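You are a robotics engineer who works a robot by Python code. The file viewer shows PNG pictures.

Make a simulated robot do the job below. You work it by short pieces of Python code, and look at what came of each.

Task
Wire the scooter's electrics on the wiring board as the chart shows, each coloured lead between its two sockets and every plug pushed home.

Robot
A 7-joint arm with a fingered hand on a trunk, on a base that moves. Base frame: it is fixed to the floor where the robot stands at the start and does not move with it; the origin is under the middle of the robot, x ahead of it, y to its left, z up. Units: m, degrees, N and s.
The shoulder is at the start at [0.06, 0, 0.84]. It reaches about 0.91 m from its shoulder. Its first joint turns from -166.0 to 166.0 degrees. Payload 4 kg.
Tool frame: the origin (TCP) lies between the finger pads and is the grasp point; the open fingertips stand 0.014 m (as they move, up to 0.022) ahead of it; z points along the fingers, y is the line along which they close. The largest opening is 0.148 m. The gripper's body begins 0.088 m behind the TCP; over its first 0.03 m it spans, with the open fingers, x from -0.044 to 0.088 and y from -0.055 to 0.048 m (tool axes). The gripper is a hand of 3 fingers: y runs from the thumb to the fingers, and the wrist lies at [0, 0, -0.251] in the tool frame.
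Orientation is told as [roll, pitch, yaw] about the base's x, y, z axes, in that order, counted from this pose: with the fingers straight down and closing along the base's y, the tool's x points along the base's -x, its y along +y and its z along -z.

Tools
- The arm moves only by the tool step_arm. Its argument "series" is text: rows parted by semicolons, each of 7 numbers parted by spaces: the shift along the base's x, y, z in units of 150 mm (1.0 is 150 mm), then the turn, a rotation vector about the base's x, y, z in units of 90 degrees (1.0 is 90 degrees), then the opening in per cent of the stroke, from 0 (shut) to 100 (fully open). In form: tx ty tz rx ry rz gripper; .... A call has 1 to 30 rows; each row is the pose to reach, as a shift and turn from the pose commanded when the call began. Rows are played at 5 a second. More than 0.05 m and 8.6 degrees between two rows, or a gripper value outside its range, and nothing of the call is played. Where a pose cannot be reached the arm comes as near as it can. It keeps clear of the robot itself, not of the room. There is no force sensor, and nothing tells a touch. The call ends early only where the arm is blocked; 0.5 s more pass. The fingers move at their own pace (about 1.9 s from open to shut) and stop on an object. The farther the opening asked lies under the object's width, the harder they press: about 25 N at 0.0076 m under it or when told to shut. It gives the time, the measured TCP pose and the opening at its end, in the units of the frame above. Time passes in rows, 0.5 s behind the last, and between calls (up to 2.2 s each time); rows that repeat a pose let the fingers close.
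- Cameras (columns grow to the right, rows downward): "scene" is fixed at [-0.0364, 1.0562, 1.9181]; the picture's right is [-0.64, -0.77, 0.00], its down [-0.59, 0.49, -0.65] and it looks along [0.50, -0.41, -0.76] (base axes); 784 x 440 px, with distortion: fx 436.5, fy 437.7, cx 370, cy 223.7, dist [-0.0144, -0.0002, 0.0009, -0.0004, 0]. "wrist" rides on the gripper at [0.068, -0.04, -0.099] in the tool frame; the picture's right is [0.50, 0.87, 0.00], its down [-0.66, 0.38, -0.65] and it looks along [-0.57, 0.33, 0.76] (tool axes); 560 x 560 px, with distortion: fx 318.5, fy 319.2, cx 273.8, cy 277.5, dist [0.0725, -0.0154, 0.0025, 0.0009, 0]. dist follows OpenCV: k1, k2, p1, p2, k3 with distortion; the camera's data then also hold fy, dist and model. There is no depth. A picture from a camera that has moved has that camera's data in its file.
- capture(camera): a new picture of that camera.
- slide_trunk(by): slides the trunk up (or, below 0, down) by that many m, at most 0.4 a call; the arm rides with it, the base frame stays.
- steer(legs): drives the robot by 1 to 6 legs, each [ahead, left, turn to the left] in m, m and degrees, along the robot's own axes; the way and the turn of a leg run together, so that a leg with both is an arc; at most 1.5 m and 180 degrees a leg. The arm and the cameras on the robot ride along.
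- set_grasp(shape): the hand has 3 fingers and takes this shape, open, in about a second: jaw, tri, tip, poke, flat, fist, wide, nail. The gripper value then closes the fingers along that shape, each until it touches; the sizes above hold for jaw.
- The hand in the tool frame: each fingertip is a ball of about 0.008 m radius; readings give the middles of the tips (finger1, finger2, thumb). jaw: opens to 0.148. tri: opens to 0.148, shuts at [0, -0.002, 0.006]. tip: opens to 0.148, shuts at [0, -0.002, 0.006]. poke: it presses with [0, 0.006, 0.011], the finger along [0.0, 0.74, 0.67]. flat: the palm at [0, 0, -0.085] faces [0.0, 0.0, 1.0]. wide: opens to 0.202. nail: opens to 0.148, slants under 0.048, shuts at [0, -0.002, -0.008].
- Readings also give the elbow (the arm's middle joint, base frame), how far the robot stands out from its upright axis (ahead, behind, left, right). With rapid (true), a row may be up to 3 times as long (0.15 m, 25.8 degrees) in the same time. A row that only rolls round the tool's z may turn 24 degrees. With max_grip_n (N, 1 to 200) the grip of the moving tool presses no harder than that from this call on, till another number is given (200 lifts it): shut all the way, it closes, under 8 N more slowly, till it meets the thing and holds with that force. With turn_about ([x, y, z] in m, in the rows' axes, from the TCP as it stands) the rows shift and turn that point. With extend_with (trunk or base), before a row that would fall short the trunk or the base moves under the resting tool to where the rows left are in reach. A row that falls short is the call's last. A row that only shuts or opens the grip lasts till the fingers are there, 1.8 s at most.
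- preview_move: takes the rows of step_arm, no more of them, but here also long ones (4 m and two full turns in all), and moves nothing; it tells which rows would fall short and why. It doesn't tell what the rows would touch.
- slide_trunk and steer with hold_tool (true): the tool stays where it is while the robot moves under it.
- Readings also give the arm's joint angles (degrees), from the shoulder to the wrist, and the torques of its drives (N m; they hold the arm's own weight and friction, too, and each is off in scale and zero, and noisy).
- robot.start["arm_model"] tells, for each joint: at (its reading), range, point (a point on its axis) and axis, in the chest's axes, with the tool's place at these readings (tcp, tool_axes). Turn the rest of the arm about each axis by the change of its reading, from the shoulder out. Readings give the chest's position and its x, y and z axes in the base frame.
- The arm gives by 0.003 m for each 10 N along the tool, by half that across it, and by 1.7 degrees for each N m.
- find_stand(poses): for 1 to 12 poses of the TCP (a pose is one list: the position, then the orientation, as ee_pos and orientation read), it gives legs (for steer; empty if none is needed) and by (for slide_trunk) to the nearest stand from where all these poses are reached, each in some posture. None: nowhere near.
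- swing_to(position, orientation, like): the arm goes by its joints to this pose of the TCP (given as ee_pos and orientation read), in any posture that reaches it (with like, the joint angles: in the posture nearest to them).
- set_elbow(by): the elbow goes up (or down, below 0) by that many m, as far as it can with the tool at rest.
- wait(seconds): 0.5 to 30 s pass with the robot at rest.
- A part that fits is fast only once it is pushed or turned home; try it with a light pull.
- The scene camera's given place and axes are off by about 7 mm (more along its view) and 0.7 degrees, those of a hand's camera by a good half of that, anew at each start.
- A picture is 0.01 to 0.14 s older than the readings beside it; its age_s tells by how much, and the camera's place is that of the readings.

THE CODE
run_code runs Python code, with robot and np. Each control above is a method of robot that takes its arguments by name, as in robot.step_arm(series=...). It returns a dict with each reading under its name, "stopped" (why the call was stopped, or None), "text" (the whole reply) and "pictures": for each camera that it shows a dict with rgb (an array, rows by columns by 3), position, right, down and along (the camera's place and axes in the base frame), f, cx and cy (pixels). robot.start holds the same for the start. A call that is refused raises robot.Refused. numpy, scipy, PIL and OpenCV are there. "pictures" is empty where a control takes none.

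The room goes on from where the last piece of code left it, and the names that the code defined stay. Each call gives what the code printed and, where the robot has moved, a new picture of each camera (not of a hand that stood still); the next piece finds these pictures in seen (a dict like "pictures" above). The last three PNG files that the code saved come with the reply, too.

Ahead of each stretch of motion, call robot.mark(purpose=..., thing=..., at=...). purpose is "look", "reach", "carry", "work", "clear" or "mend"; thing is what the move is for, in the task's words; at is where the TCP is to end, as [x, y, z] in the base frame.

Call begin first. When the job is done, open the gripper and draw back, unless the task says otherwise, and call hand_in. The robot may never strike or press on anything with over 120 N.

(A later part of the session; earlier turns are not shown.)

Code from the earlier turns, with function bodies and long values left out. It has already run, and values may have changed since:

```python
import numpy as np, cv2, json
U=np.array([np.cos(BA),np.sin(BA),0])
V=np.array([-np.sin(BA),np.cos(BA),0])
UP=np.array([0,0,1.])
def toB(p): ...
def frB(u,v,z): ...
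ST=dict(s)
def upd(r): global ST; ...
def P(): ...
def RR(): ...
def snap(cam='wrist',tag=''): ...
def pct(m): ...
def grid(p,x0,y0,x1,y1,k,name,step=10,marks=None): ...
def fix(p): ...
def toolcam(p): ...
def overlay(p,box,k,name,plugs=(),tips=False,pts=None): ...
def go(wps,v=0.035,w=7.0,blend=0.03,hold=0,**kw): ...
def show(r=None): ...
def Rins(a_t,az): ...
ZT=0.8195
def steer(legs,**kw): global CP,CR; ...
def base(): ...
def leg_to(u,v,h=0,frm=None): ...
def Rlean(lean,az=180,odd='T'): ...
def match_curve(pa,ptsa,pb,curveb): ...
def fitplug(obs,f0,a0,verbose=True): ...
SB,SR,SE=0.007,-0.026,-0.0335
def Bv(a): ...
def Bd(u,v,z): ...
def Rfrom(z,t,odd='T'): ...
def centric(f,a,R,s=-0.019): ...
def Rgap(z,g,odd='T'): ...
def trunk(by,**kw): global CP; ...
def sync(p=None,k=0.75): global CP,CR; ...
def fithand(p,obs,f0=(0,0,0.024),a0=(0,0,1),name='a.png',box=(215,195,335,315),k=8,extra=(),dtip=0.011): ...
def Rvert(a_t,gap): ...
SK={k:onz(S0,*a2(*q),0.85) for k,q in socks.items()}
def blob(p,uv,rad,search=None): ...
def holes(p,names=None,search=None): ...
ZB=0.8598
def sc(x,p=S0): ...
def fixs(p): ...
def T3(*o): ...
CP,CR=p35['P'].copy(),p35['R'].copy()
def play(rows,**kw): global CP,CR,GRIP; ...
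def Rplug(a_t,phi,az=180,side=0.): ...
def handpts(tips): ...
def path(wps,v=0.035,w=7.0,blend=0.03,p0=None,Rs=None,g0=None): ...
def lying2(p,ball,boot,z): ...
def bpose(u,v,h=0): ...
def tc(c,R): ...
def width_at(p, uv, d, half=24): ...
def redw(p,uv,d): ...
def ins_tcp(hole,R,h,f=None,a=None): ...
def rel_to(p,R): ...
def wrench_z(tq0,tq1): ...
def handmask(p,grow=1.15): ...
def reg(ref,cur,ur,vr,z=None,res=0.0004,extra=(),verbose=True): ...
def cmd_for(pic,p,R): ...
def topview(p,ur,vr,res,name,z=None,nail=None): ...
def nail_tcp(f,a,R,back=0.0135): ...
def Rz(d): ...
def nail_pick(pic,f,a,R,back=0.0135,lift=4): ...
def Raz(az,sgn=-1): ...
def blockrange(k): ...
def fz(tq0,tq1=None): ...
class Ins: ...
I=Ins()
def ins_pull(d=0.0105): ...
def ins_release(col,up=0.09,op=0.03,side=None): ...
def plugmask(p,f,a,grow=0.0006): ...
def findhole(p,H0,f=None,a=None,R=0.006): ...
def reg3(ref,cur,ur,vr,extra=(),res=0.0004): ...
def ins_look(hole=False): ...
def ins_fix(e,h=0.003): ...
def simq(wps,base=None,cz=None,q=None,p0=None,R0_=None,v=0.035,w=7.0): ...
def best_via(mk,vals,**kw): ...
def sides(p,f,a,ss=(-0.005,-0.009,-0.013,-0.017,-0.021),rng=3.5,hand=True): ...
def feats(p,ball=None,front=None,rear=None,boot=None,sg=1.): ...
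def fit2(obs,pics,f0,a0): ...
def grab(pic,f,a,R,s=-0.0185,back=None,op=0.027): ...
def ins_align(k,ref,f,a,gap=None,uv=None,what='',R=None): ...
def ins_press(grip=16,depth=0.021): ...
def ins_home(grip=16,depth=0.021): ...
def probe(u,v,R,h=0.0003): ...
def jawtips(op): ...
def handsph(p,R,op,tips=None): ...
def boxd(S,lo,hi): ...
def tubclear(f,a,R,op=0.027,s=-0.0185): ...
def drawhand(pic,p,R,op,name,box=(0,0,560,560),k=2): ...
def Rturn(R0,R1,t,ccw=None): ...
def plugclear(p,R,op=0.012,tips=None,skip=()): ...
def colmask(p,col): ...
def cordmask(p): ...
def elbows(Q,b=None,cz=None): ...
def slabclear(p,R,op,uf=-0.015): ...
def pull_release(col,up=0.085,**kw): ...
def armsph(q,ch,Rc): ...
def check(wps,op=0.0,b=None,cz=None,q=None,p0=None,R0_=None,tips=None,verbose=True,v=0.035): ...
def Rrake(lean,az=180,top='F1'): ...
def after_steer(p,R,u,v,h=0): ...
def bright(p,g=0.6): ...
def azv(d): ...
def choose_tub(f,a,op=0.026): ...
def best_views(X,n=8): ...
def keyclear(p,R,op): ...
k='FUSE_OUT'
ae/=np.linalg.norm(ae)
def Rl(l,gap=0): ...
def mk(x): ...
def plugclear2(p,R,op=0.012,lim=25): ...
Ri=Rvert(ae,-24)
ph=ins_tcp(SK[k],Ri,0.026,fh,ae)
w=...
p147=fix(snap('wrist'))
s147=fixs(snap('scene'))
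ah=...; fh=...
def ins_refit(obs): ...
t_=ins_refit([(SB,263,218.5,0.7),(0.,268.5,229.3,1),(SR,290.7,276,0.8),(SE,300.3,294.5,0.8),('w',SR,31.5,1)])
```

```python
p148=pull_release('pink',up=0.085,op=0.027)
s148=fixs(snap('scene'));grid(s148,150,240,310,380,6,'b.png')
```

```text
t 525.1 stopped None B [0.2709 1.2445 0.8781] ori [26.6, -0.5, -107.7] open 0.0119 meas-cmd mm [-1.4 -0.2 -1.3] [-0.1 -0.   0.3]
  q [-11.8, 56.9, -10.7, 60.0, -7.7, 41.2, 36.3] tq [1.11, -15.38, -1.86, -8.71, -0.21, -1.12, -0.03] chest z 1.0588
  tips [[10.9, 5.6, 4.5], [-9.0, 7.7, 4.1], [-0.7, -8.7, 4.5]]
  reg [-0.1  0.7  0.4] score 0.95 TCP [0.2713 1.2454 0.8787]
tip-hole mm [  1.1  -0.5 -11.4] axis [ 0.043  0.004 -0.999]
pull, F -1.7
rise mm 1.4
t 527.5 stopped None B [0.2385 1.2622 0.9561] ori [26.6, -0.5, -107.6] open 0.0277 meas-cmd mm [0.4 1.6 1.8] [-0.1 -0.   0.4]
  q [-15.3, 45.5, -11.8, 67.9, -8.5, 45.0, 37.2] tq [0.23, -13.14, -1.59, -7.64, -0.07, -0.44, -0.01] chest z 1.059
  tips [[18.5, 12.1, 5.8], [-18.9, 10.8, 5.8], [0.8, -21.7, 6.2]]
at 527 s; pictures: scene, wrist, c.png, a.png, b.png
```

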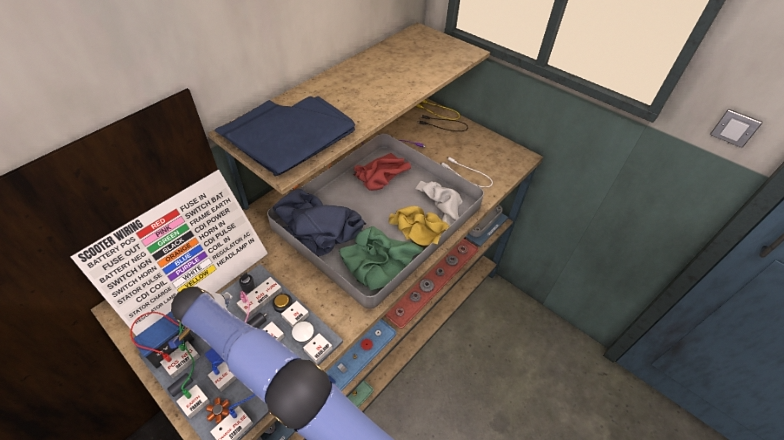

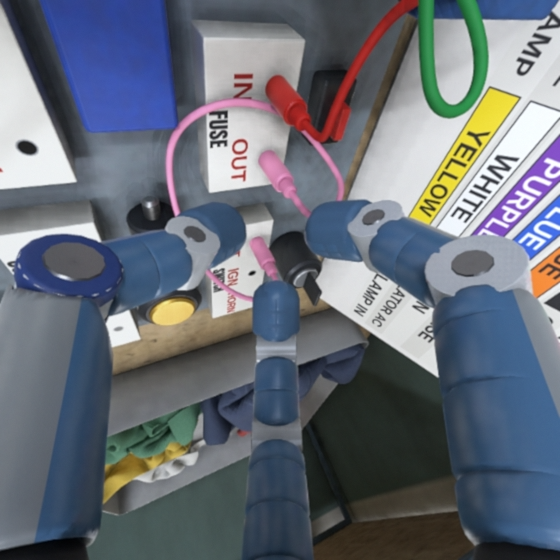

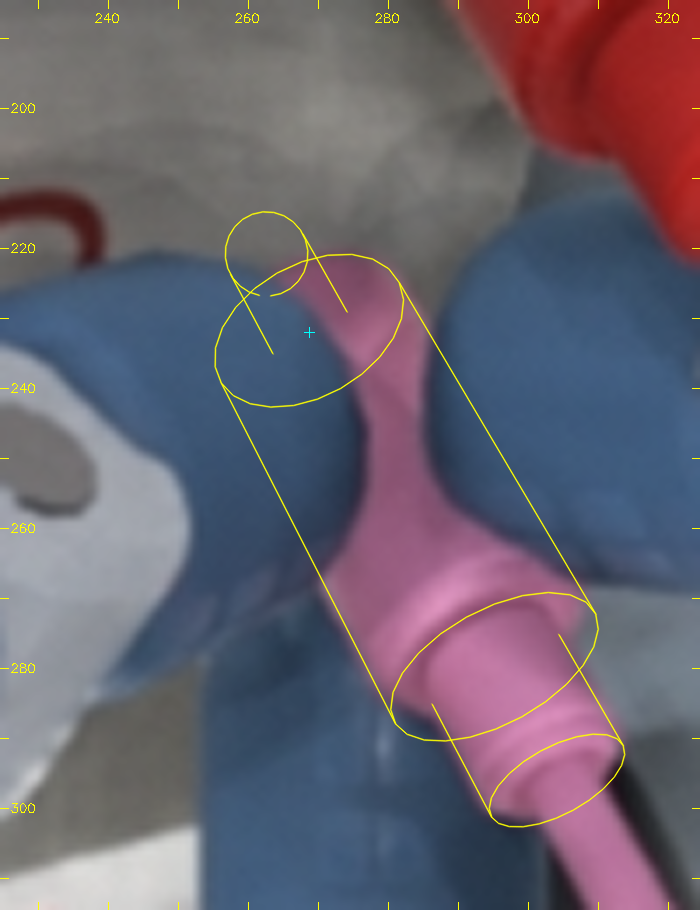

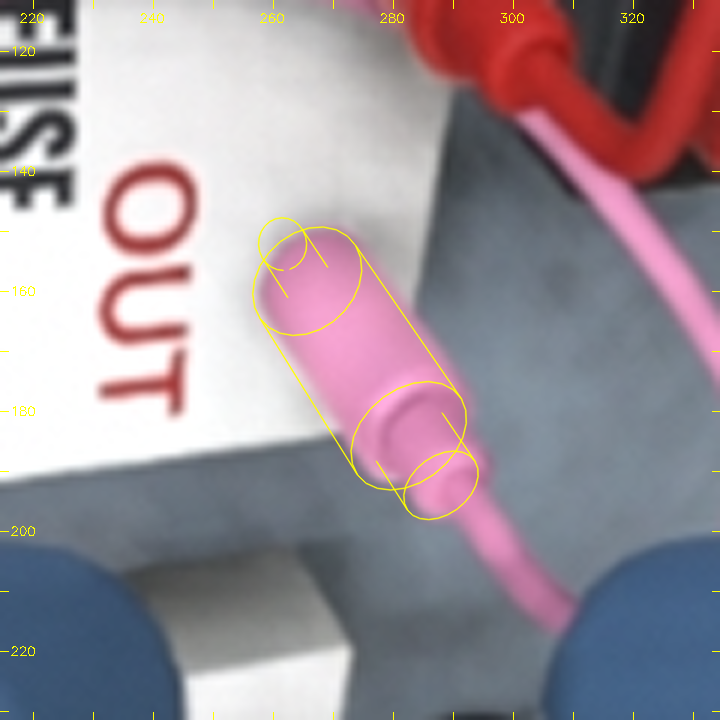

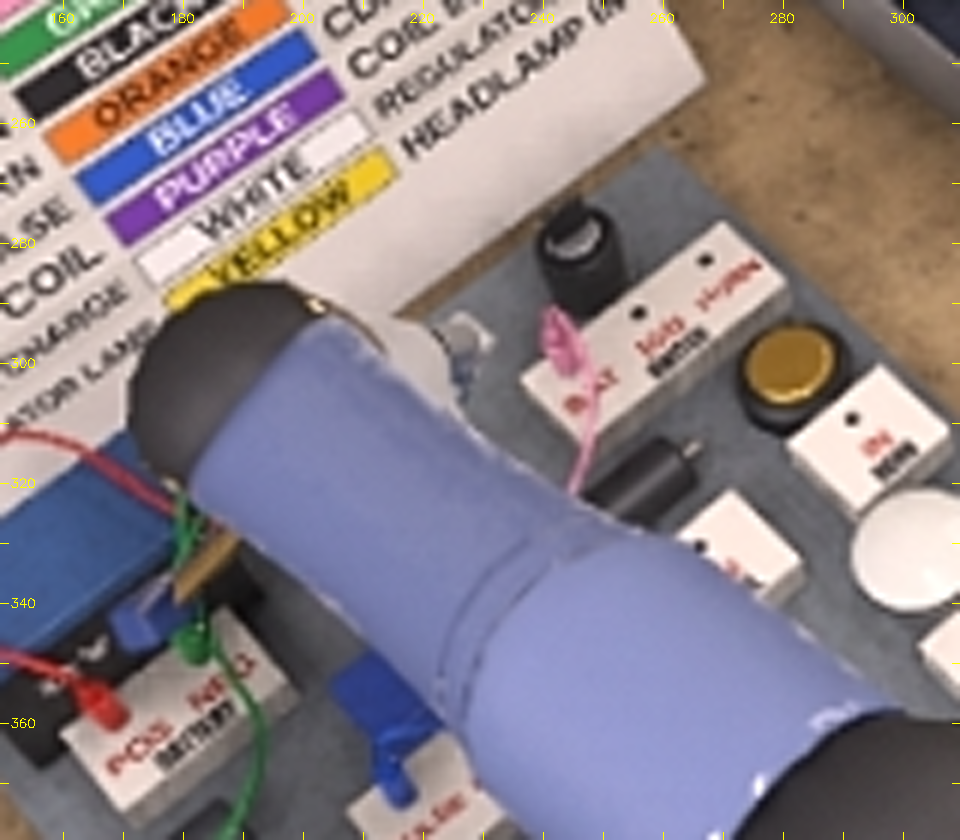

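```python
R1=Rrake(8,150);p1=frB(0.0,1.15,1.06)
robot.mark(purpose='reach',thing='black lead (under the shelf)',at=list(map(float,frB(0.335,0.08,0.836))))
w=[(frB(0.19,1.25,1.02),Rturn(CR,R1,0.25),None),(p1,R1,0.)];check(w)
go(w,v=0.035)
steer([leg_to(-0.40,0.345,0)]);print(base());show()
s149=fixs(snap('scene'));topview(s149,(0.03,0.6),(0.0,0.45),0.0006,'a.png');topview(s149,(-0.03,0.42),(1.03,1.48),0.0005,'b.png',z=ZB)
```

```text
rows 12 ik err 0.0001 q end [-14.  10. -26. 101.   2.  62.  78.] travel 155 max|q| [ 16.  46.  26. 101.   8.  62.  78.] min q4 68.0 
  clear mm {}
[-0.4132  0.3198 -1.3   ]
t 535.4 stopped None B [0.0788 0.2405 1.0597] ori [3.8, 7.1, -174.2] open 0.0 meas-cmd mm [-0.8  2.8 -1. ] [ 0.2 -0.1  0.1]
  q [-14.7, 10.1, -25.6, 101.2, 2.1, 62.1, 78.6] tq [0.17, -7.25, -0.81, -7.25, -0.03, -0.23, 0.01] chest z 1.0596
  tips [[5.9, 4.1, 6.3], [-4.5, 4.2, 7.5], [0.4, -5.0, 6.2]]
at 535 s; pictures: scene, wrist, a.png, b.png
```

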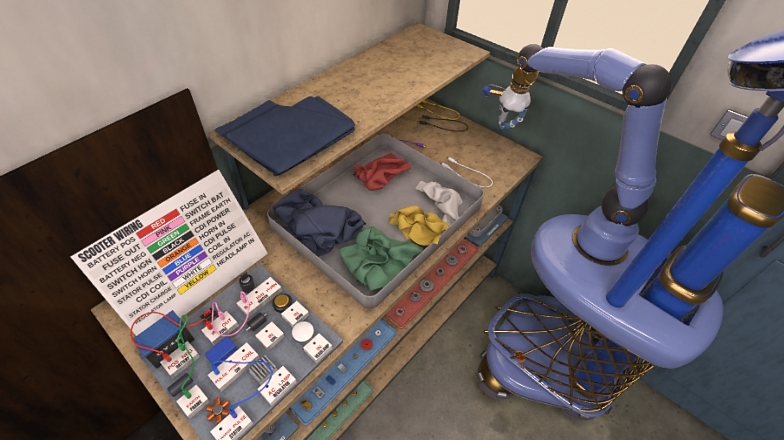

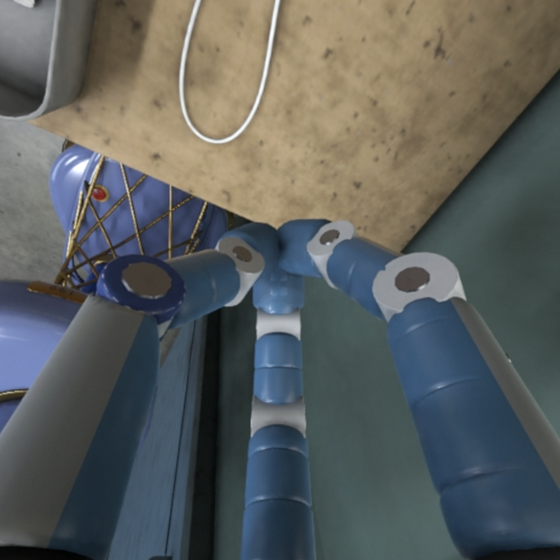

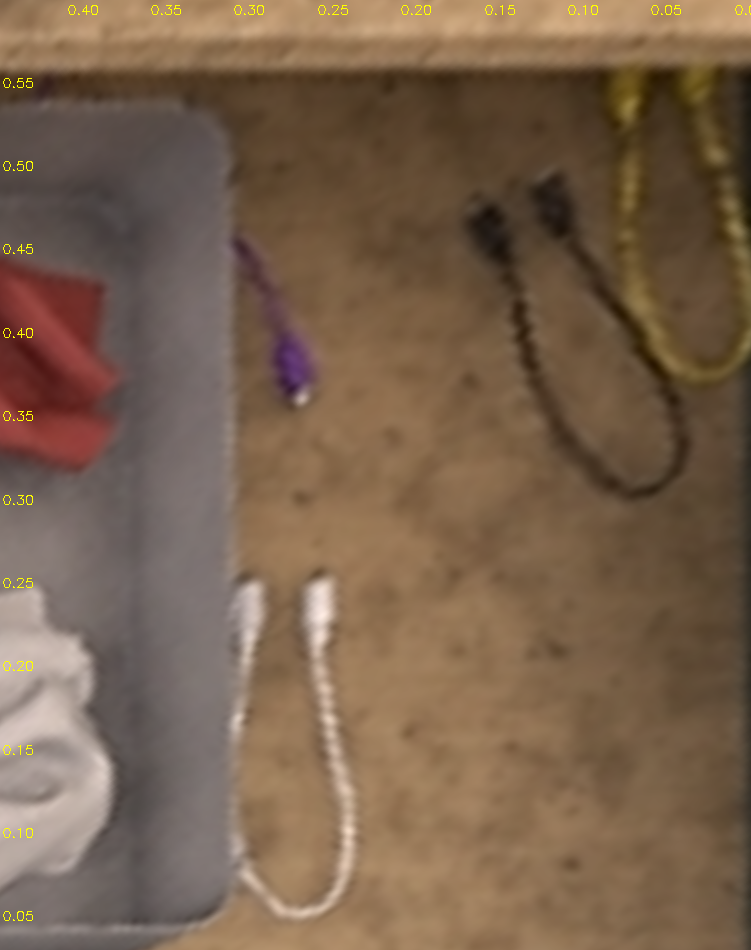

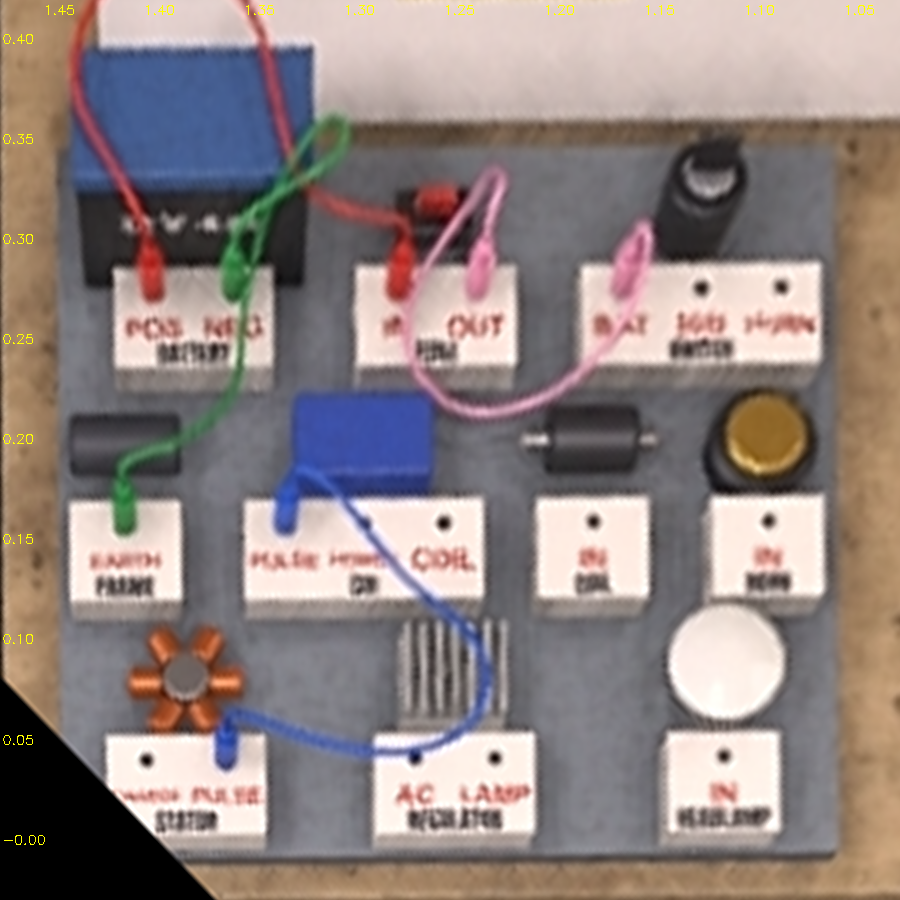

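```python
az=152;Ra=Rrake(25,az);pa=probe(0.333,0.079,Ra,0.0003)
w=[(frB(0.23,0.13,0.92),Rrake(17,az),None),(pa+0.018*UP-0.006*U,Ra,None),(pa,Ra,None)]
w2=[(probe(u_,v_,Rrake(l_,az),0.0),Rrake(l_,az),None) for u_,v_,l_ in ((0.25,0.092,17),(0.05,0.115,4))]
Q,e,m=check(w+w2)
if m['shelf'][0]>0.015 and m['wallR'][0]>0.015:
    go(w,v=0.03,blend=0.012,hold=1);show();p150=fix(snap('wrist'))
    print('low tips z',(np.array(ST['fingertips'])@RR().T+P())[:,2]-0.008-ZT)
    robot.mark(purpose='work',thing='black lead (rake out from under the shelf)',at=list(map(float,w2[-1][0])))
    go(w2,v=0.021,blend=0.02,hold=1);show();s150=fixs(snap('scene'));topview(s150,(0.0,0.6),(0.0,0.45),0.0006,'a.png')
```

```text
rows 21 ik err 0.0001 q end [ 12.  34. -17. 111.  17.  33.  47.] travel 288 max|q| [ 15.  61.  26. 111.  18.  62.  79.] min q4 59.0 
  clear mm {'shelf': (37, 10, 3), 'bench': (0, 12, 2), 'wallR': (56, 11, 1)}
t 538.6 stopped None B [0.3277 0.0828 0.8371] ori [12.9, 21.2, -168.9] open 0.0 meas-cmd mm [-2.4  1.2  1.7] [0.2 0.3 0.3]
  q [8.3, 63.5, -18.6, 55.7, 18.0, 38.5, 61.5] tq [-0.08, -13.43, -1.59, -5.18, 0.09, 0.25, -0.04] chest z 1.0597
  tips [[5.9, 4.1, 6.3], [-4.5, 4.2, 7.5], [0.4, -5.0, 6.2]]
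low tips z [0.0069 0.002  0.0031]
t 542.2 stopped None B [0.0503 0.1174 0.8349] ori [1.8, 3.8, -171.5] open 0.0 meas-cmd mm [ 1.2  1.3 -0.2] [ 0.2 -0.3  0.1]
  q [12.4, 33.5, -16.6, 111.1, 16.9, 33.5, 46.9] tq [0.7, -8.53, -1.97, -3.59, -0.09, 0.49, 0.01] chest z 1.0595
  tips [[6.7, 3.4, 5.7], [-3.6, 3.7, 6.1], [0.4, -5.0, 6.2]]
at 542 s; pictures: scene, wrist, a.png
```

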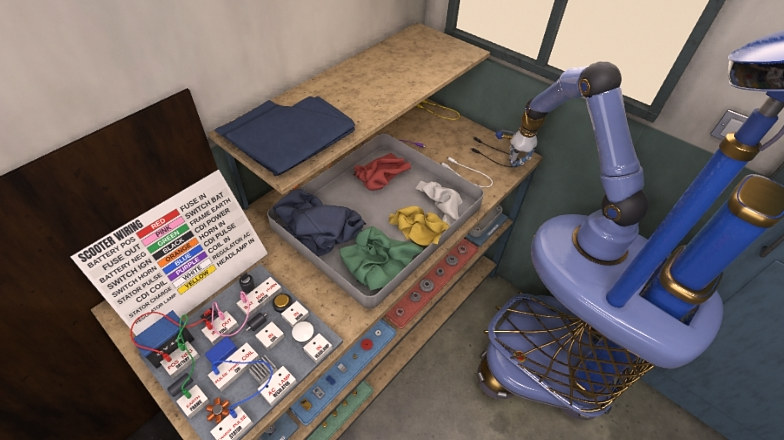

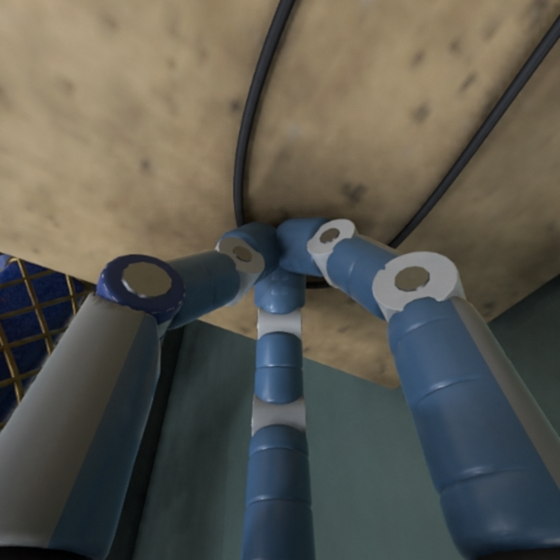

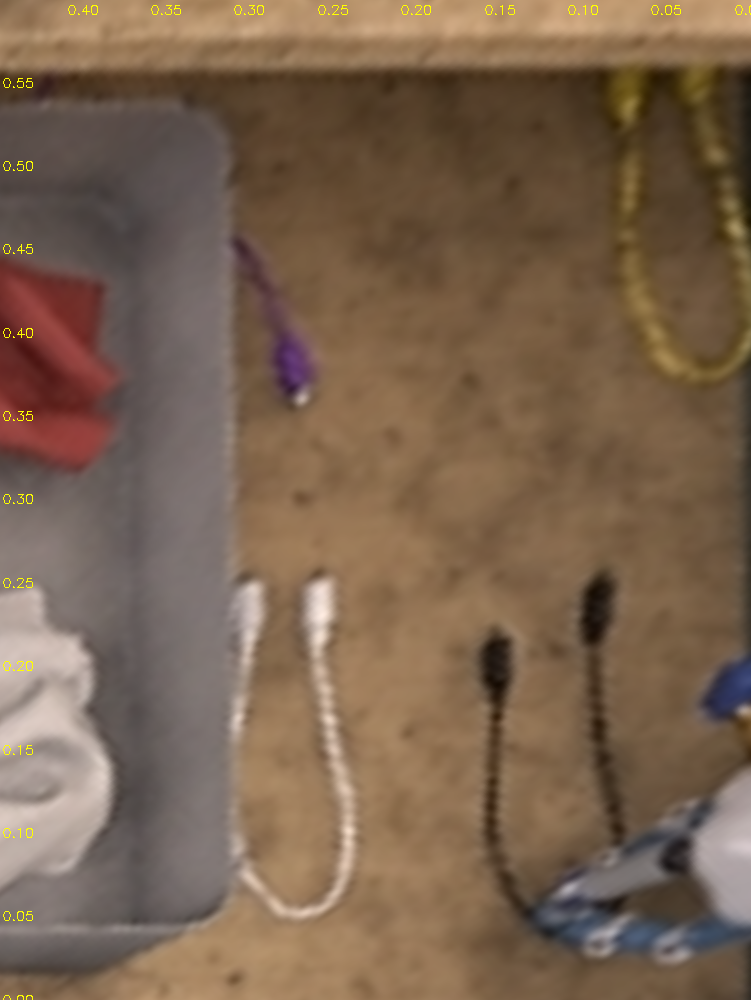

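```python
a0=azv(-1);f0=frB(0.200,0.154,ZT+0.006)+0.013*a0;Rn=Raz(0,+1);c=nail_tcp(f0,a0,Rn)
robot.mark(purpose='reach',thing='black lead plug',at=list(map(float,c)))
w=[(CP+0.025*UP+0.008*U,None,None),(frB(0.18,0.15,0.892),Rn,None)];check(w+[(c+0.03*UP,Rn,None)])
go(w,v=0.035)
upd(robot.set_grasp(shape='nail'));GRIP=100.
go([(c+0.03*UP,Rn,pct(0.032))],v=0.014,hold=3);show()
p151=fix(snap('wrist'));grid(bright(p151,0.75),180,130,380,330,4,'a.png')
```

```text
rows 8 ik err 0.0002 q end [  6.  52. -17.  71.  16.  59.  63.] travel 117 max|q| [ 12.  52.  19. 111.  17.  59.  63.] min q4 71.0 
  clear mm {'bench': (10, 0, 2)}
t 547.4 stopped None B [0.1996 0.1492 0.8483] ori [-0.2, 0.3, -173.4] open 0.0335 meas-cmd mm [ 0.1  0.2 -1.5] [ 0.2 -0.3  0.2]
  q [6.2, 52.3, -17.3, 71.5, 16.3, 58.3, 62.9] tq [0.38, -13.7, -2.42, -6.34, 0.07, -0.02, 0.02] chest z 1.0596
  tips [[20.1, 11.5, -8.1], [-19.3, 11.8, -9.8], [0.4, -26.7, -7.1]]
at 547 s; pictures: scene, wrist, a.png
```

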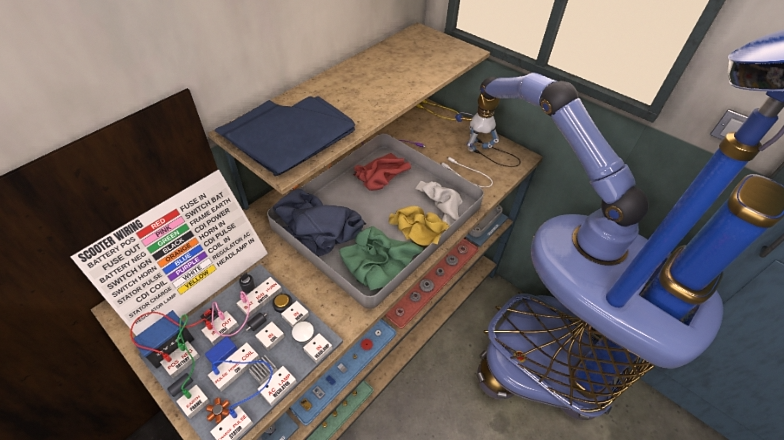

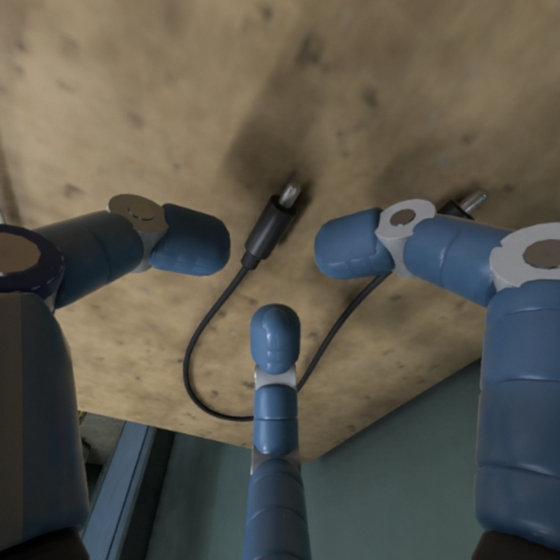

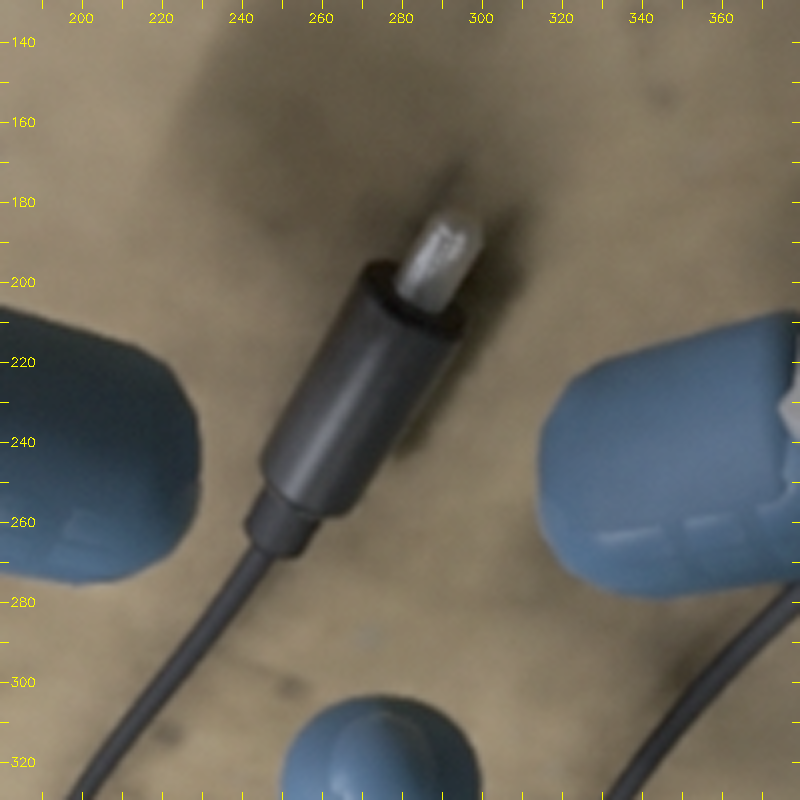

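```python
f,a=lying2(p151,(293.5,188.5),(248.3,263.3),ZT+0.006);aa=np.degrees(np.arctan2(a@V,a@U));print(toB(f),aa)
Rn=Raz(aa,+1);overlay(p151,(200,150,340,290),5,'b.png',plugs=[(f,a)])
nail_pick(p151,f,a,Rn)
p152=fix(snap('wrist'));grid(bright(p152,0.75),180,150,380,350,4,'a.png')
```

```text
length 0.0408 (0.0405)
[0.214  0.1542 0.8255] 2.160989457978098
down [0.1992 0.1499 0.8202] want [0.2007 0.1487 0.8198]
t 550.1 stopped None B [0.199  0.15   0.8202] ori [0.2, -0.1, -171.6] open 0.0153 meas-cmd mm [-1.4  2.1 -1.6] [-0.  -0.2  0.1]
  q [6.5, 54.9, -16.7, 71.7, 16.2, 55.6, 61.3] tq [0.39, -13.59, -2.34, -6.31, 0.08, -0.05, -0.03] chest z 1.0596
  tips [[10.7, 6.9, -8.9], [-10.5, 7.0, -9.2], [-0.1, -16.5, -7.9]]
t 551.2 stopped None B [0.1984 0.1504 0.8531] ori [0.2, 0.0, -171.6] open 0.0138 meas-cmd mm [-2.   2.5 -0.7] [-0.  -0.3  0.1]
  q [6.2, 51.9, -17.3, 71.2, 15.6, 59.0, 61.7] tq [0.39, -13.12, -2.21, -6.55, 0.0, 0.08, 0.02] chest z 1.0596
  tips [[11.0, 6.0, -9.5], [-10.5, 7.0, -9.2], [-0.1, -16.5, -7.9]]
at 551 s; pictures: scene, wrist, b.png, a.png
```

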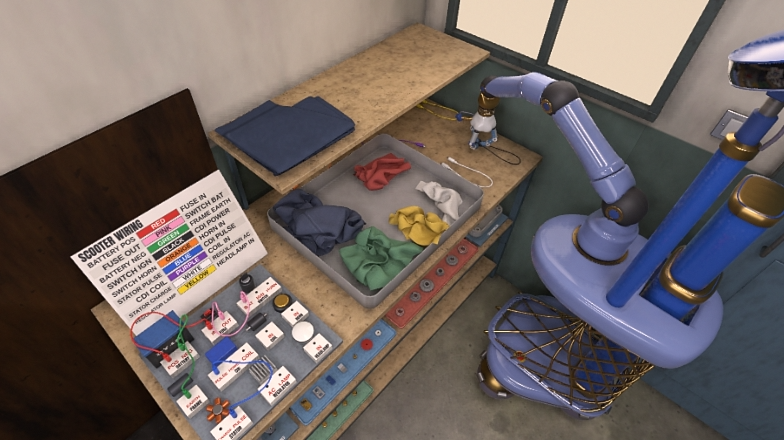

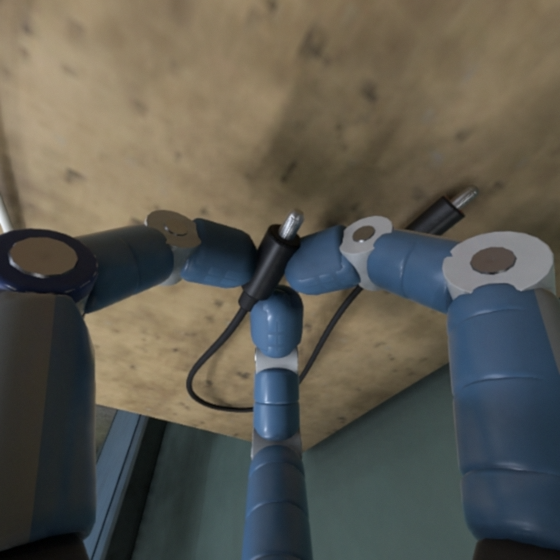

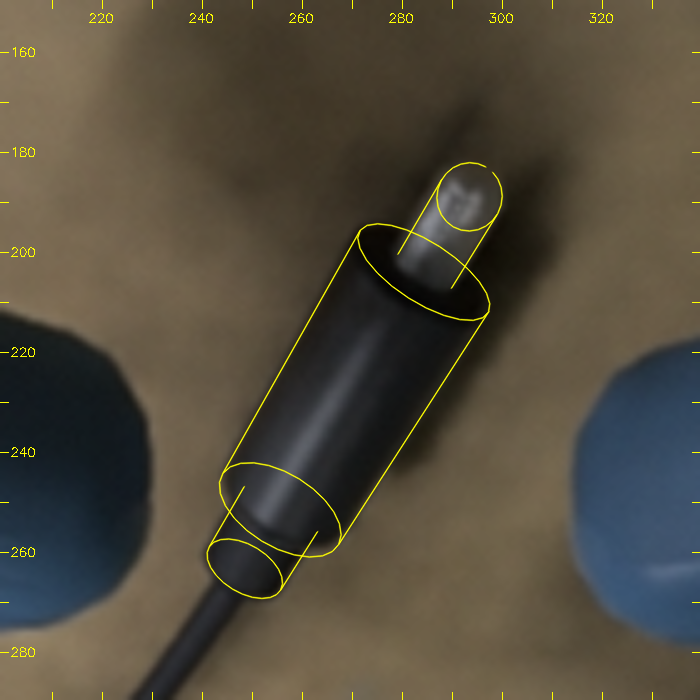

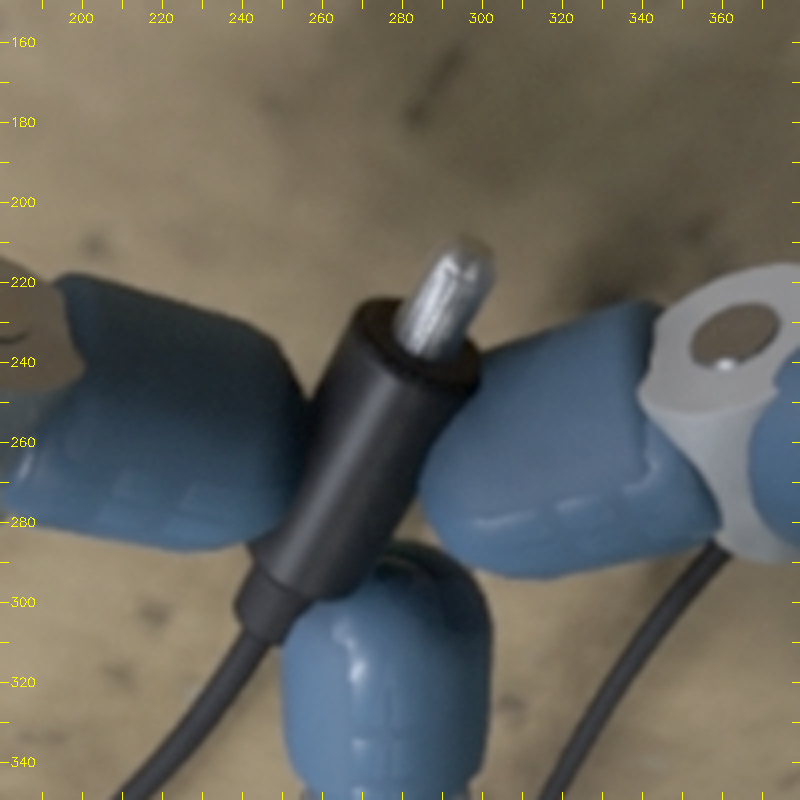

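```python
def drape(col,w0,uv=(0.232,0.419),azp=102):
    Rd=Raz(azp,+1);pe=frB(*uv,0.8935)
    w=w0+[(frB(uv[0]+0.003,0.39,0.922),Raz(azp-7,+1),None),(frB(uv[0]+0.002,uv[1]+0.007,0.908),Rd,None),(pe,Rd,None)]
    check(w)
    robot.mark(purpose='carry',thing=col+' lead plug (hang over tub rim to regrip end-on)',at=list(map(float,pe)))
    go(w,v=0.025,blend=0.012,hold=1);show()
def letgo(col):
    pu=frB(toB(CP)[0]-0.017,0.428,0.945)
    robot.mark(purpose='clear',thing=col+' lead plug',at=list(map(float,pu)))
    play([(CP,CR,pct(0.04))]*3)
    go([(CP+0.02*UP,None,None),(pu,None,None)],v=0.025,hold=2);show()
    p=fix(snap('wrist'));s=fixs(snap('scene'));grid(bright(s,0.8),412,155,447,186,24,'b.png',step=2);grid(bright(p,0.8),210,150,350,290,6,'a.png');return p,s
drape('black',[(frB(0.215,0.24,0.915),Raz(40,+1),None)])
p153=fix(snap('wrist'));s=fixs(snap('scene'));grid(s,400,100,540,220,6,'a.png')
```

```text
rows 17 ik err 0.0002 q end [-9. 51.  4. 64. -4. 66. -0.] travel 154 max|q| [ 9. 52. 17. 71. 16. 69. 62.] min q4 62.0 
  clear mm {'shelf': (32, 16, 3), 'tubR': (19, 13, 1), 'bench': (23, 0, 2)}
t 555.2 stopped None B [0.2312 0.4198 0.8909] ori [0.0, 0.3, -71.5] open 0.014 meas-cmd mm [-0.8  0.8 -2.6] [0.3 0.1 0.1]
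  q [-8.4, 50.9, 4.4, 63.8, -3.5, 65.4, -0.7] tq [0.62, -13.98, 0.65, -6.54, 0.09, -0.06, -0.01] chest z 1.0596
  tips [[11.0, 6.0, -9.5], [-10.3, 5.4, -8.4], [-0.1, -16.5, -7.9]]
at 555 s; pictures: scene, wrist, a.png
```

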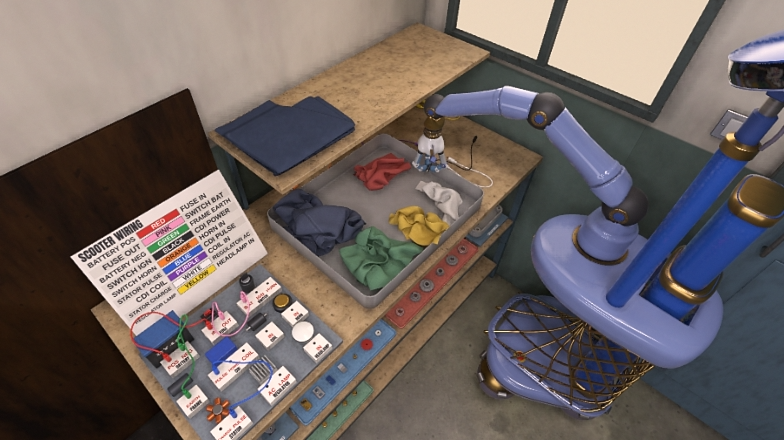

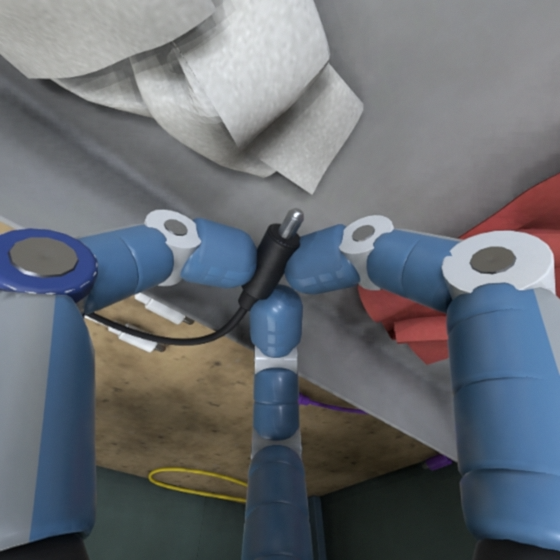

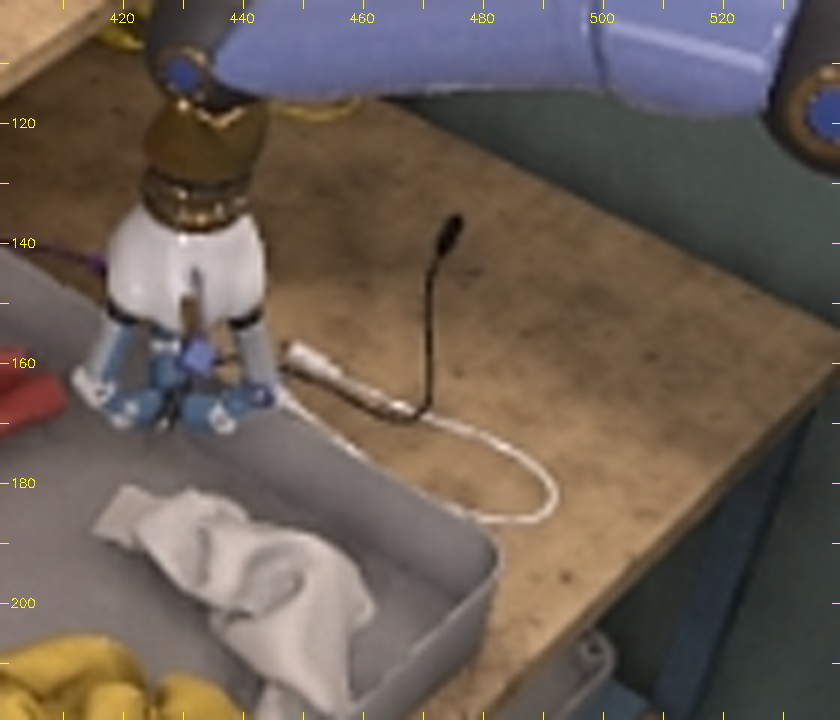

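```python
p154,s154=letgo('black')
```

```text
t 558.7 stopped None B [0.2122 0.4292 0.9437] ori [0.1, 0.3, -71.5] open 0.0397 meas-cmd mm [-3.   0.9 -1.3] [0.3 0.  0.1]
  q [-9.4, 44.3, 4.6, 66.7, -3.2, 69.0, 0.7] tq [0.35, -12.94, 0.45, -7.08, 0.05, 0.19, 0.01] chest z 1.0596
  tips [[25.0, 13.8, -7.7], [-23.9, 14.0, -8.8], [-0.2, -27.7, -7.5]]
at 559 s; pictures: scene, wrist, b.png, a.png
```

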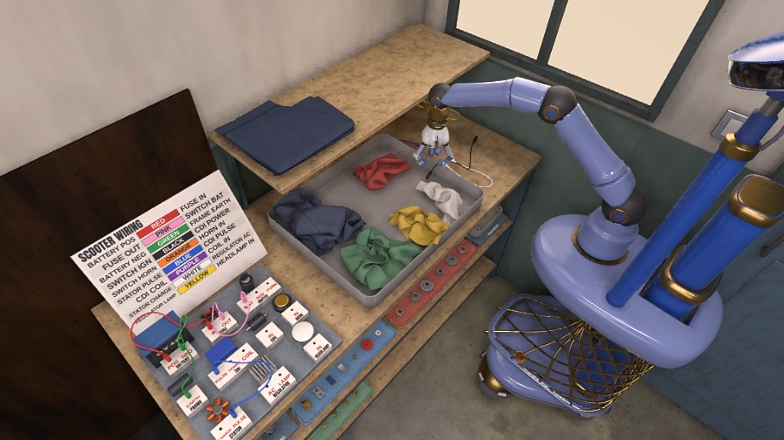

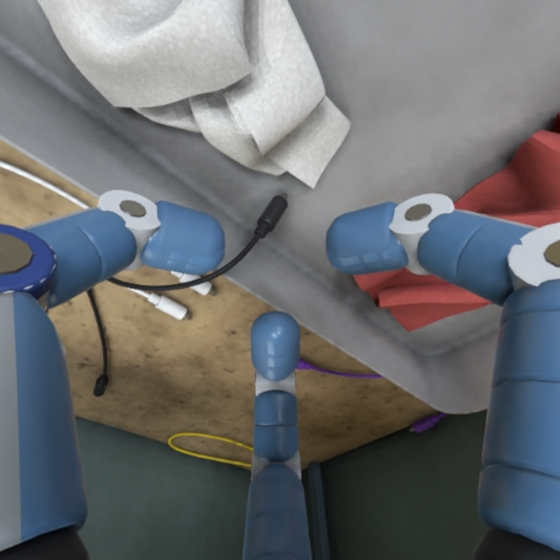

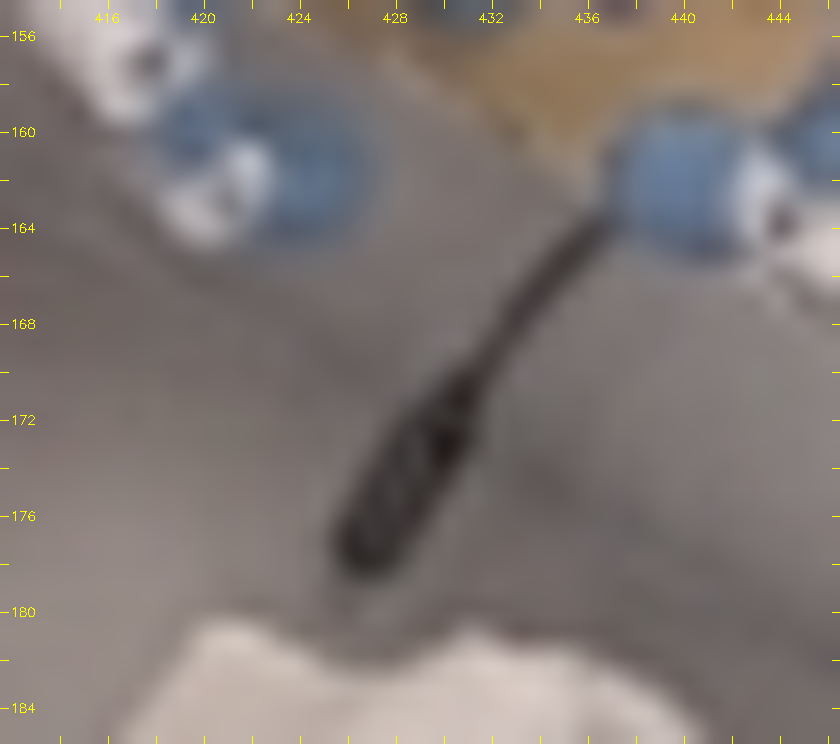

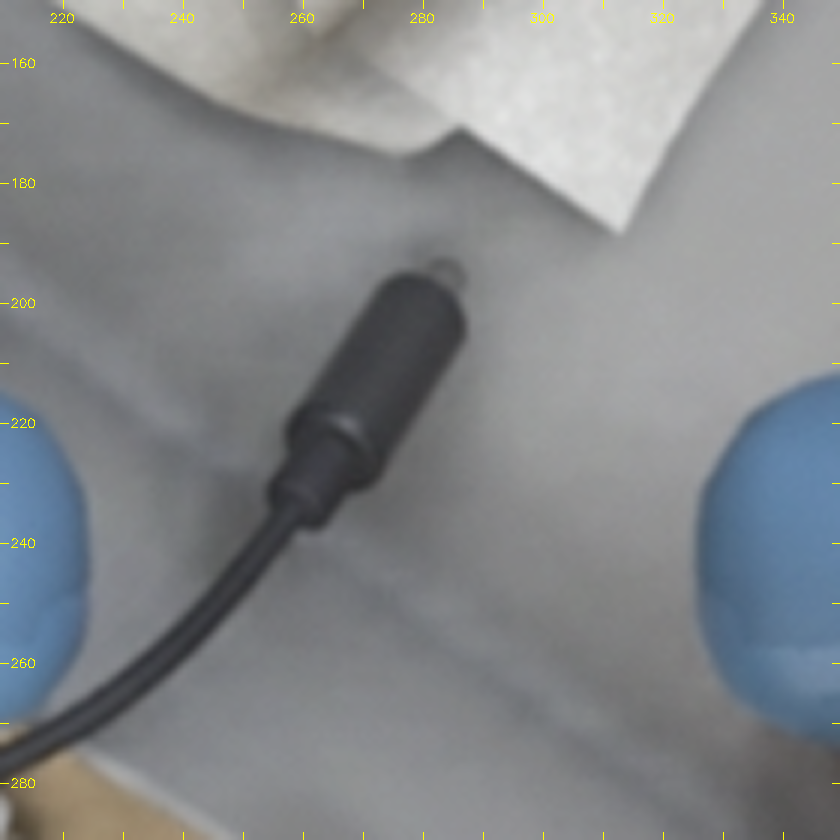

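```python
o1=lambda sg:feats(p154,ball=(283.5,195.8),front=(279,202),rear=(265,224),boot=(259.8,232.3),sg=sg)
obs=o1(0.8)+[(s154,0.,427,177,0.6),(s154,SE,431,170.5,0.6)]
f,a=fit2(obs,[p154],frB(0.235,0.41,0.835),Bd(0.3,0.4,-0.85));overlay(p154,(230,170,330,270),7,'a.png',plugs=[(f,a)])
Rg=choose_tub(f,a)
```

```text
widths [17.2 17.4 17.4 17.5 17.5]
res [-0.2  0.5  0.6 -0.1 -0.3  1.   0.3 -0.3 -1.2  1.8 -0.5  0.6  0.3  0.2  0.4  0.   0.6  0.1  0.7  0.1  1.1  0.1] sd mm [1.  0.9 2.3] deg [1.2 1.2]
front [0.2367 0.4095 0.8309] axis [ 0.1769  0.388  -0.9045] grasp pt [0.2333 0.4022 0.8481]
lu,lv,gap,rim,shelf,cord,theta [ 0.3   0.25 -3.    3.5  99.    8.6  36.7 ]
at 559 s; pictures: a.png
```

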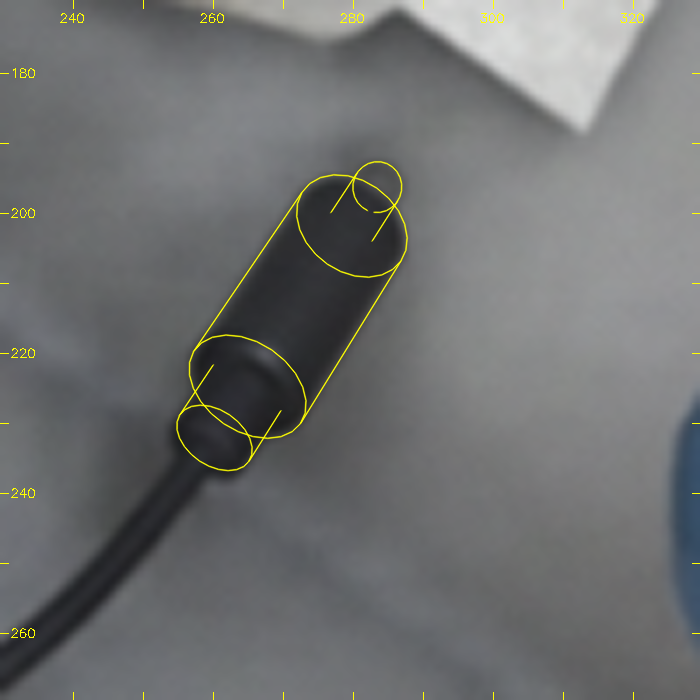

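```python
def tub_look(col,f,a,Rg):
    cg=tc(f-0.0185*a,Rg);pl=cg+0.046*UP+0.014*V-0.012*U
    w=[(frB(toB(CP)[0],0.428,0.938),Rturn(CR,Rg,(0.4,0.5)),pct(0.034)),(pl,Rg,None)];check(w+[(cg,Rg,None)],0.026)
    robot.mark(purpose='reach',thing=col+' lead plug',at=list(map(float,cg)))
    global GRIP
    upd(robot.set_grasp(shape='jaw'));GRIP=100.
    go(w,v=0.02,hold=2);show()
    p=fix(snap('wrist'));overlay(bright(p,0.8),(220,150,320,250),7,'a.png',plugs=[(f,a)]);return p
p155=tub_look('black',f,a,Rg)
```

```text
rows 19 ik err 0.0001 q end [-35.  49. -28.  85.   5.  37. 108.] travel 245 max|q| [ 37.  49.  29.  86.   5.  69. 109.] min q4 66.0 
  clear mm {'shelf': (56, 0, 3), 'tubR': (2, 18, 0), 'bench': (15, 18, 2)}
t 563.8 stopped None B [0.2189 0.419  0.8973] ori [12.5, 17.4, -176.1] open 0.0336 meas-cmd mm [-1.   1.2 -1.9] [ 0.1 -0.   0.5]
  q [-38.3, 43.3, -29.8, 86.9, 3.6, 41.4, 108.8] tq [0.4, -12.1, -3.66, -6.08, -0.11, -0.26, -0.04] chest z 1.0596
  tips [[21.4, 12.1, 5.3], [-22.2, 12.5, 5.7], [0.2, -24.8, 6.3]]
at 564 s; pictures: scene, wrist, a.png
```

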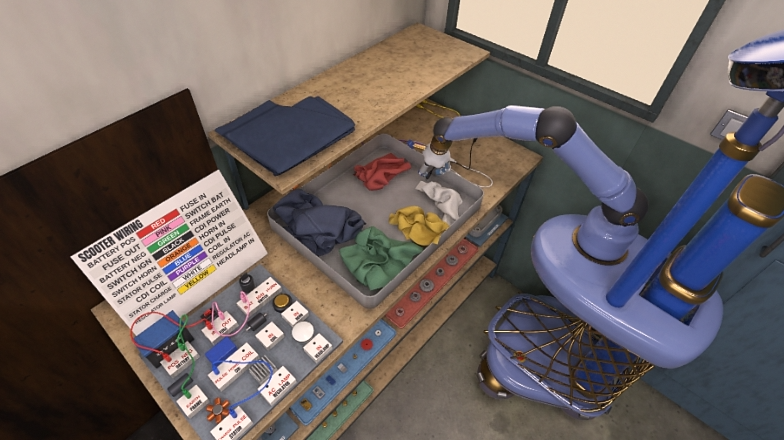

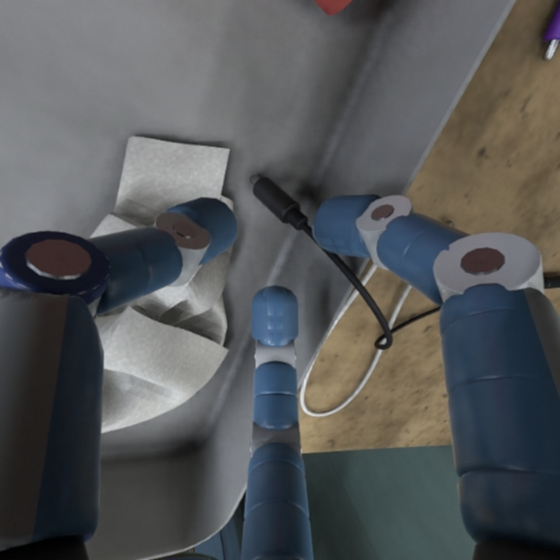

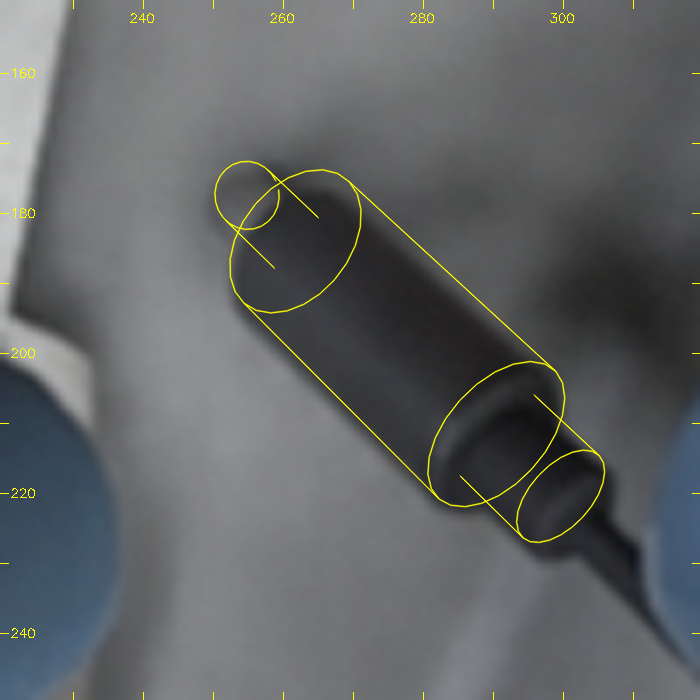

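```python
obs=o1(1.3)+feats(p155,ball=(254.7,179),front=(261.5,185.8),rear=(290.5,213),boot=(301,222.5),sg=0.7)
f,a=fit2(obs,[p155],f,a);print(tubclear(f,a,Rg,0.026))
p156=grab(p155,f,a,Rg,back=0.02*UP+0.009*V-0.004*U,op=0.027)
p157=fix(snap('wrist'));grid(bright(p157),215,195,335,315,7,'a.png')
```

```text
widths [23.  23.3 23.6 23.9 23.9]
res [-0.6 -0.   0.  -0.2 -0.8  0.8 -0.5  0.1 -0.7  0.3 -0.1  0.2  0.4  0.7 -1.2 -0.4  0.6 -0.5  0.5 -0.4  0.5 -0.3  0.4 -0.   0.8 -0.1] sd mm [0.2 0.4 0.8] deg [0.6 0.9]
front [0.2359 0.4097 0.8319] axis [ 0.1689  0.3999 -0.9009] grasp pt [0.2327 0.4021 0.849 ]
[ 3.6 99.6  8.4 37.5]
centre error (tool mm) [0.2 0.9 0.1]
t 566.9 stopped None B [0.2303 0.4058 0.8536] ori [12.5, 17.4, -176.7] open 0.0129 meas-cmd mm [-1.9  2.9 -1.8] [ 0.1 -0.   0.3]
  q [-35.1, 48.5, -28.3, 85.7, 5.2, 37.2, 107.8] tq [0.35, -12.89, -4.06, -5.94, -0.07, -0.39, 0.02] chest z 1.0596
  tips [[10.4, 6.1, 5.8], [-10.8, 6.5, 4.2], [0.2, -11.6, 5.4]]
at 567 s; pictures: scene, wrist, b.png, a.png
```

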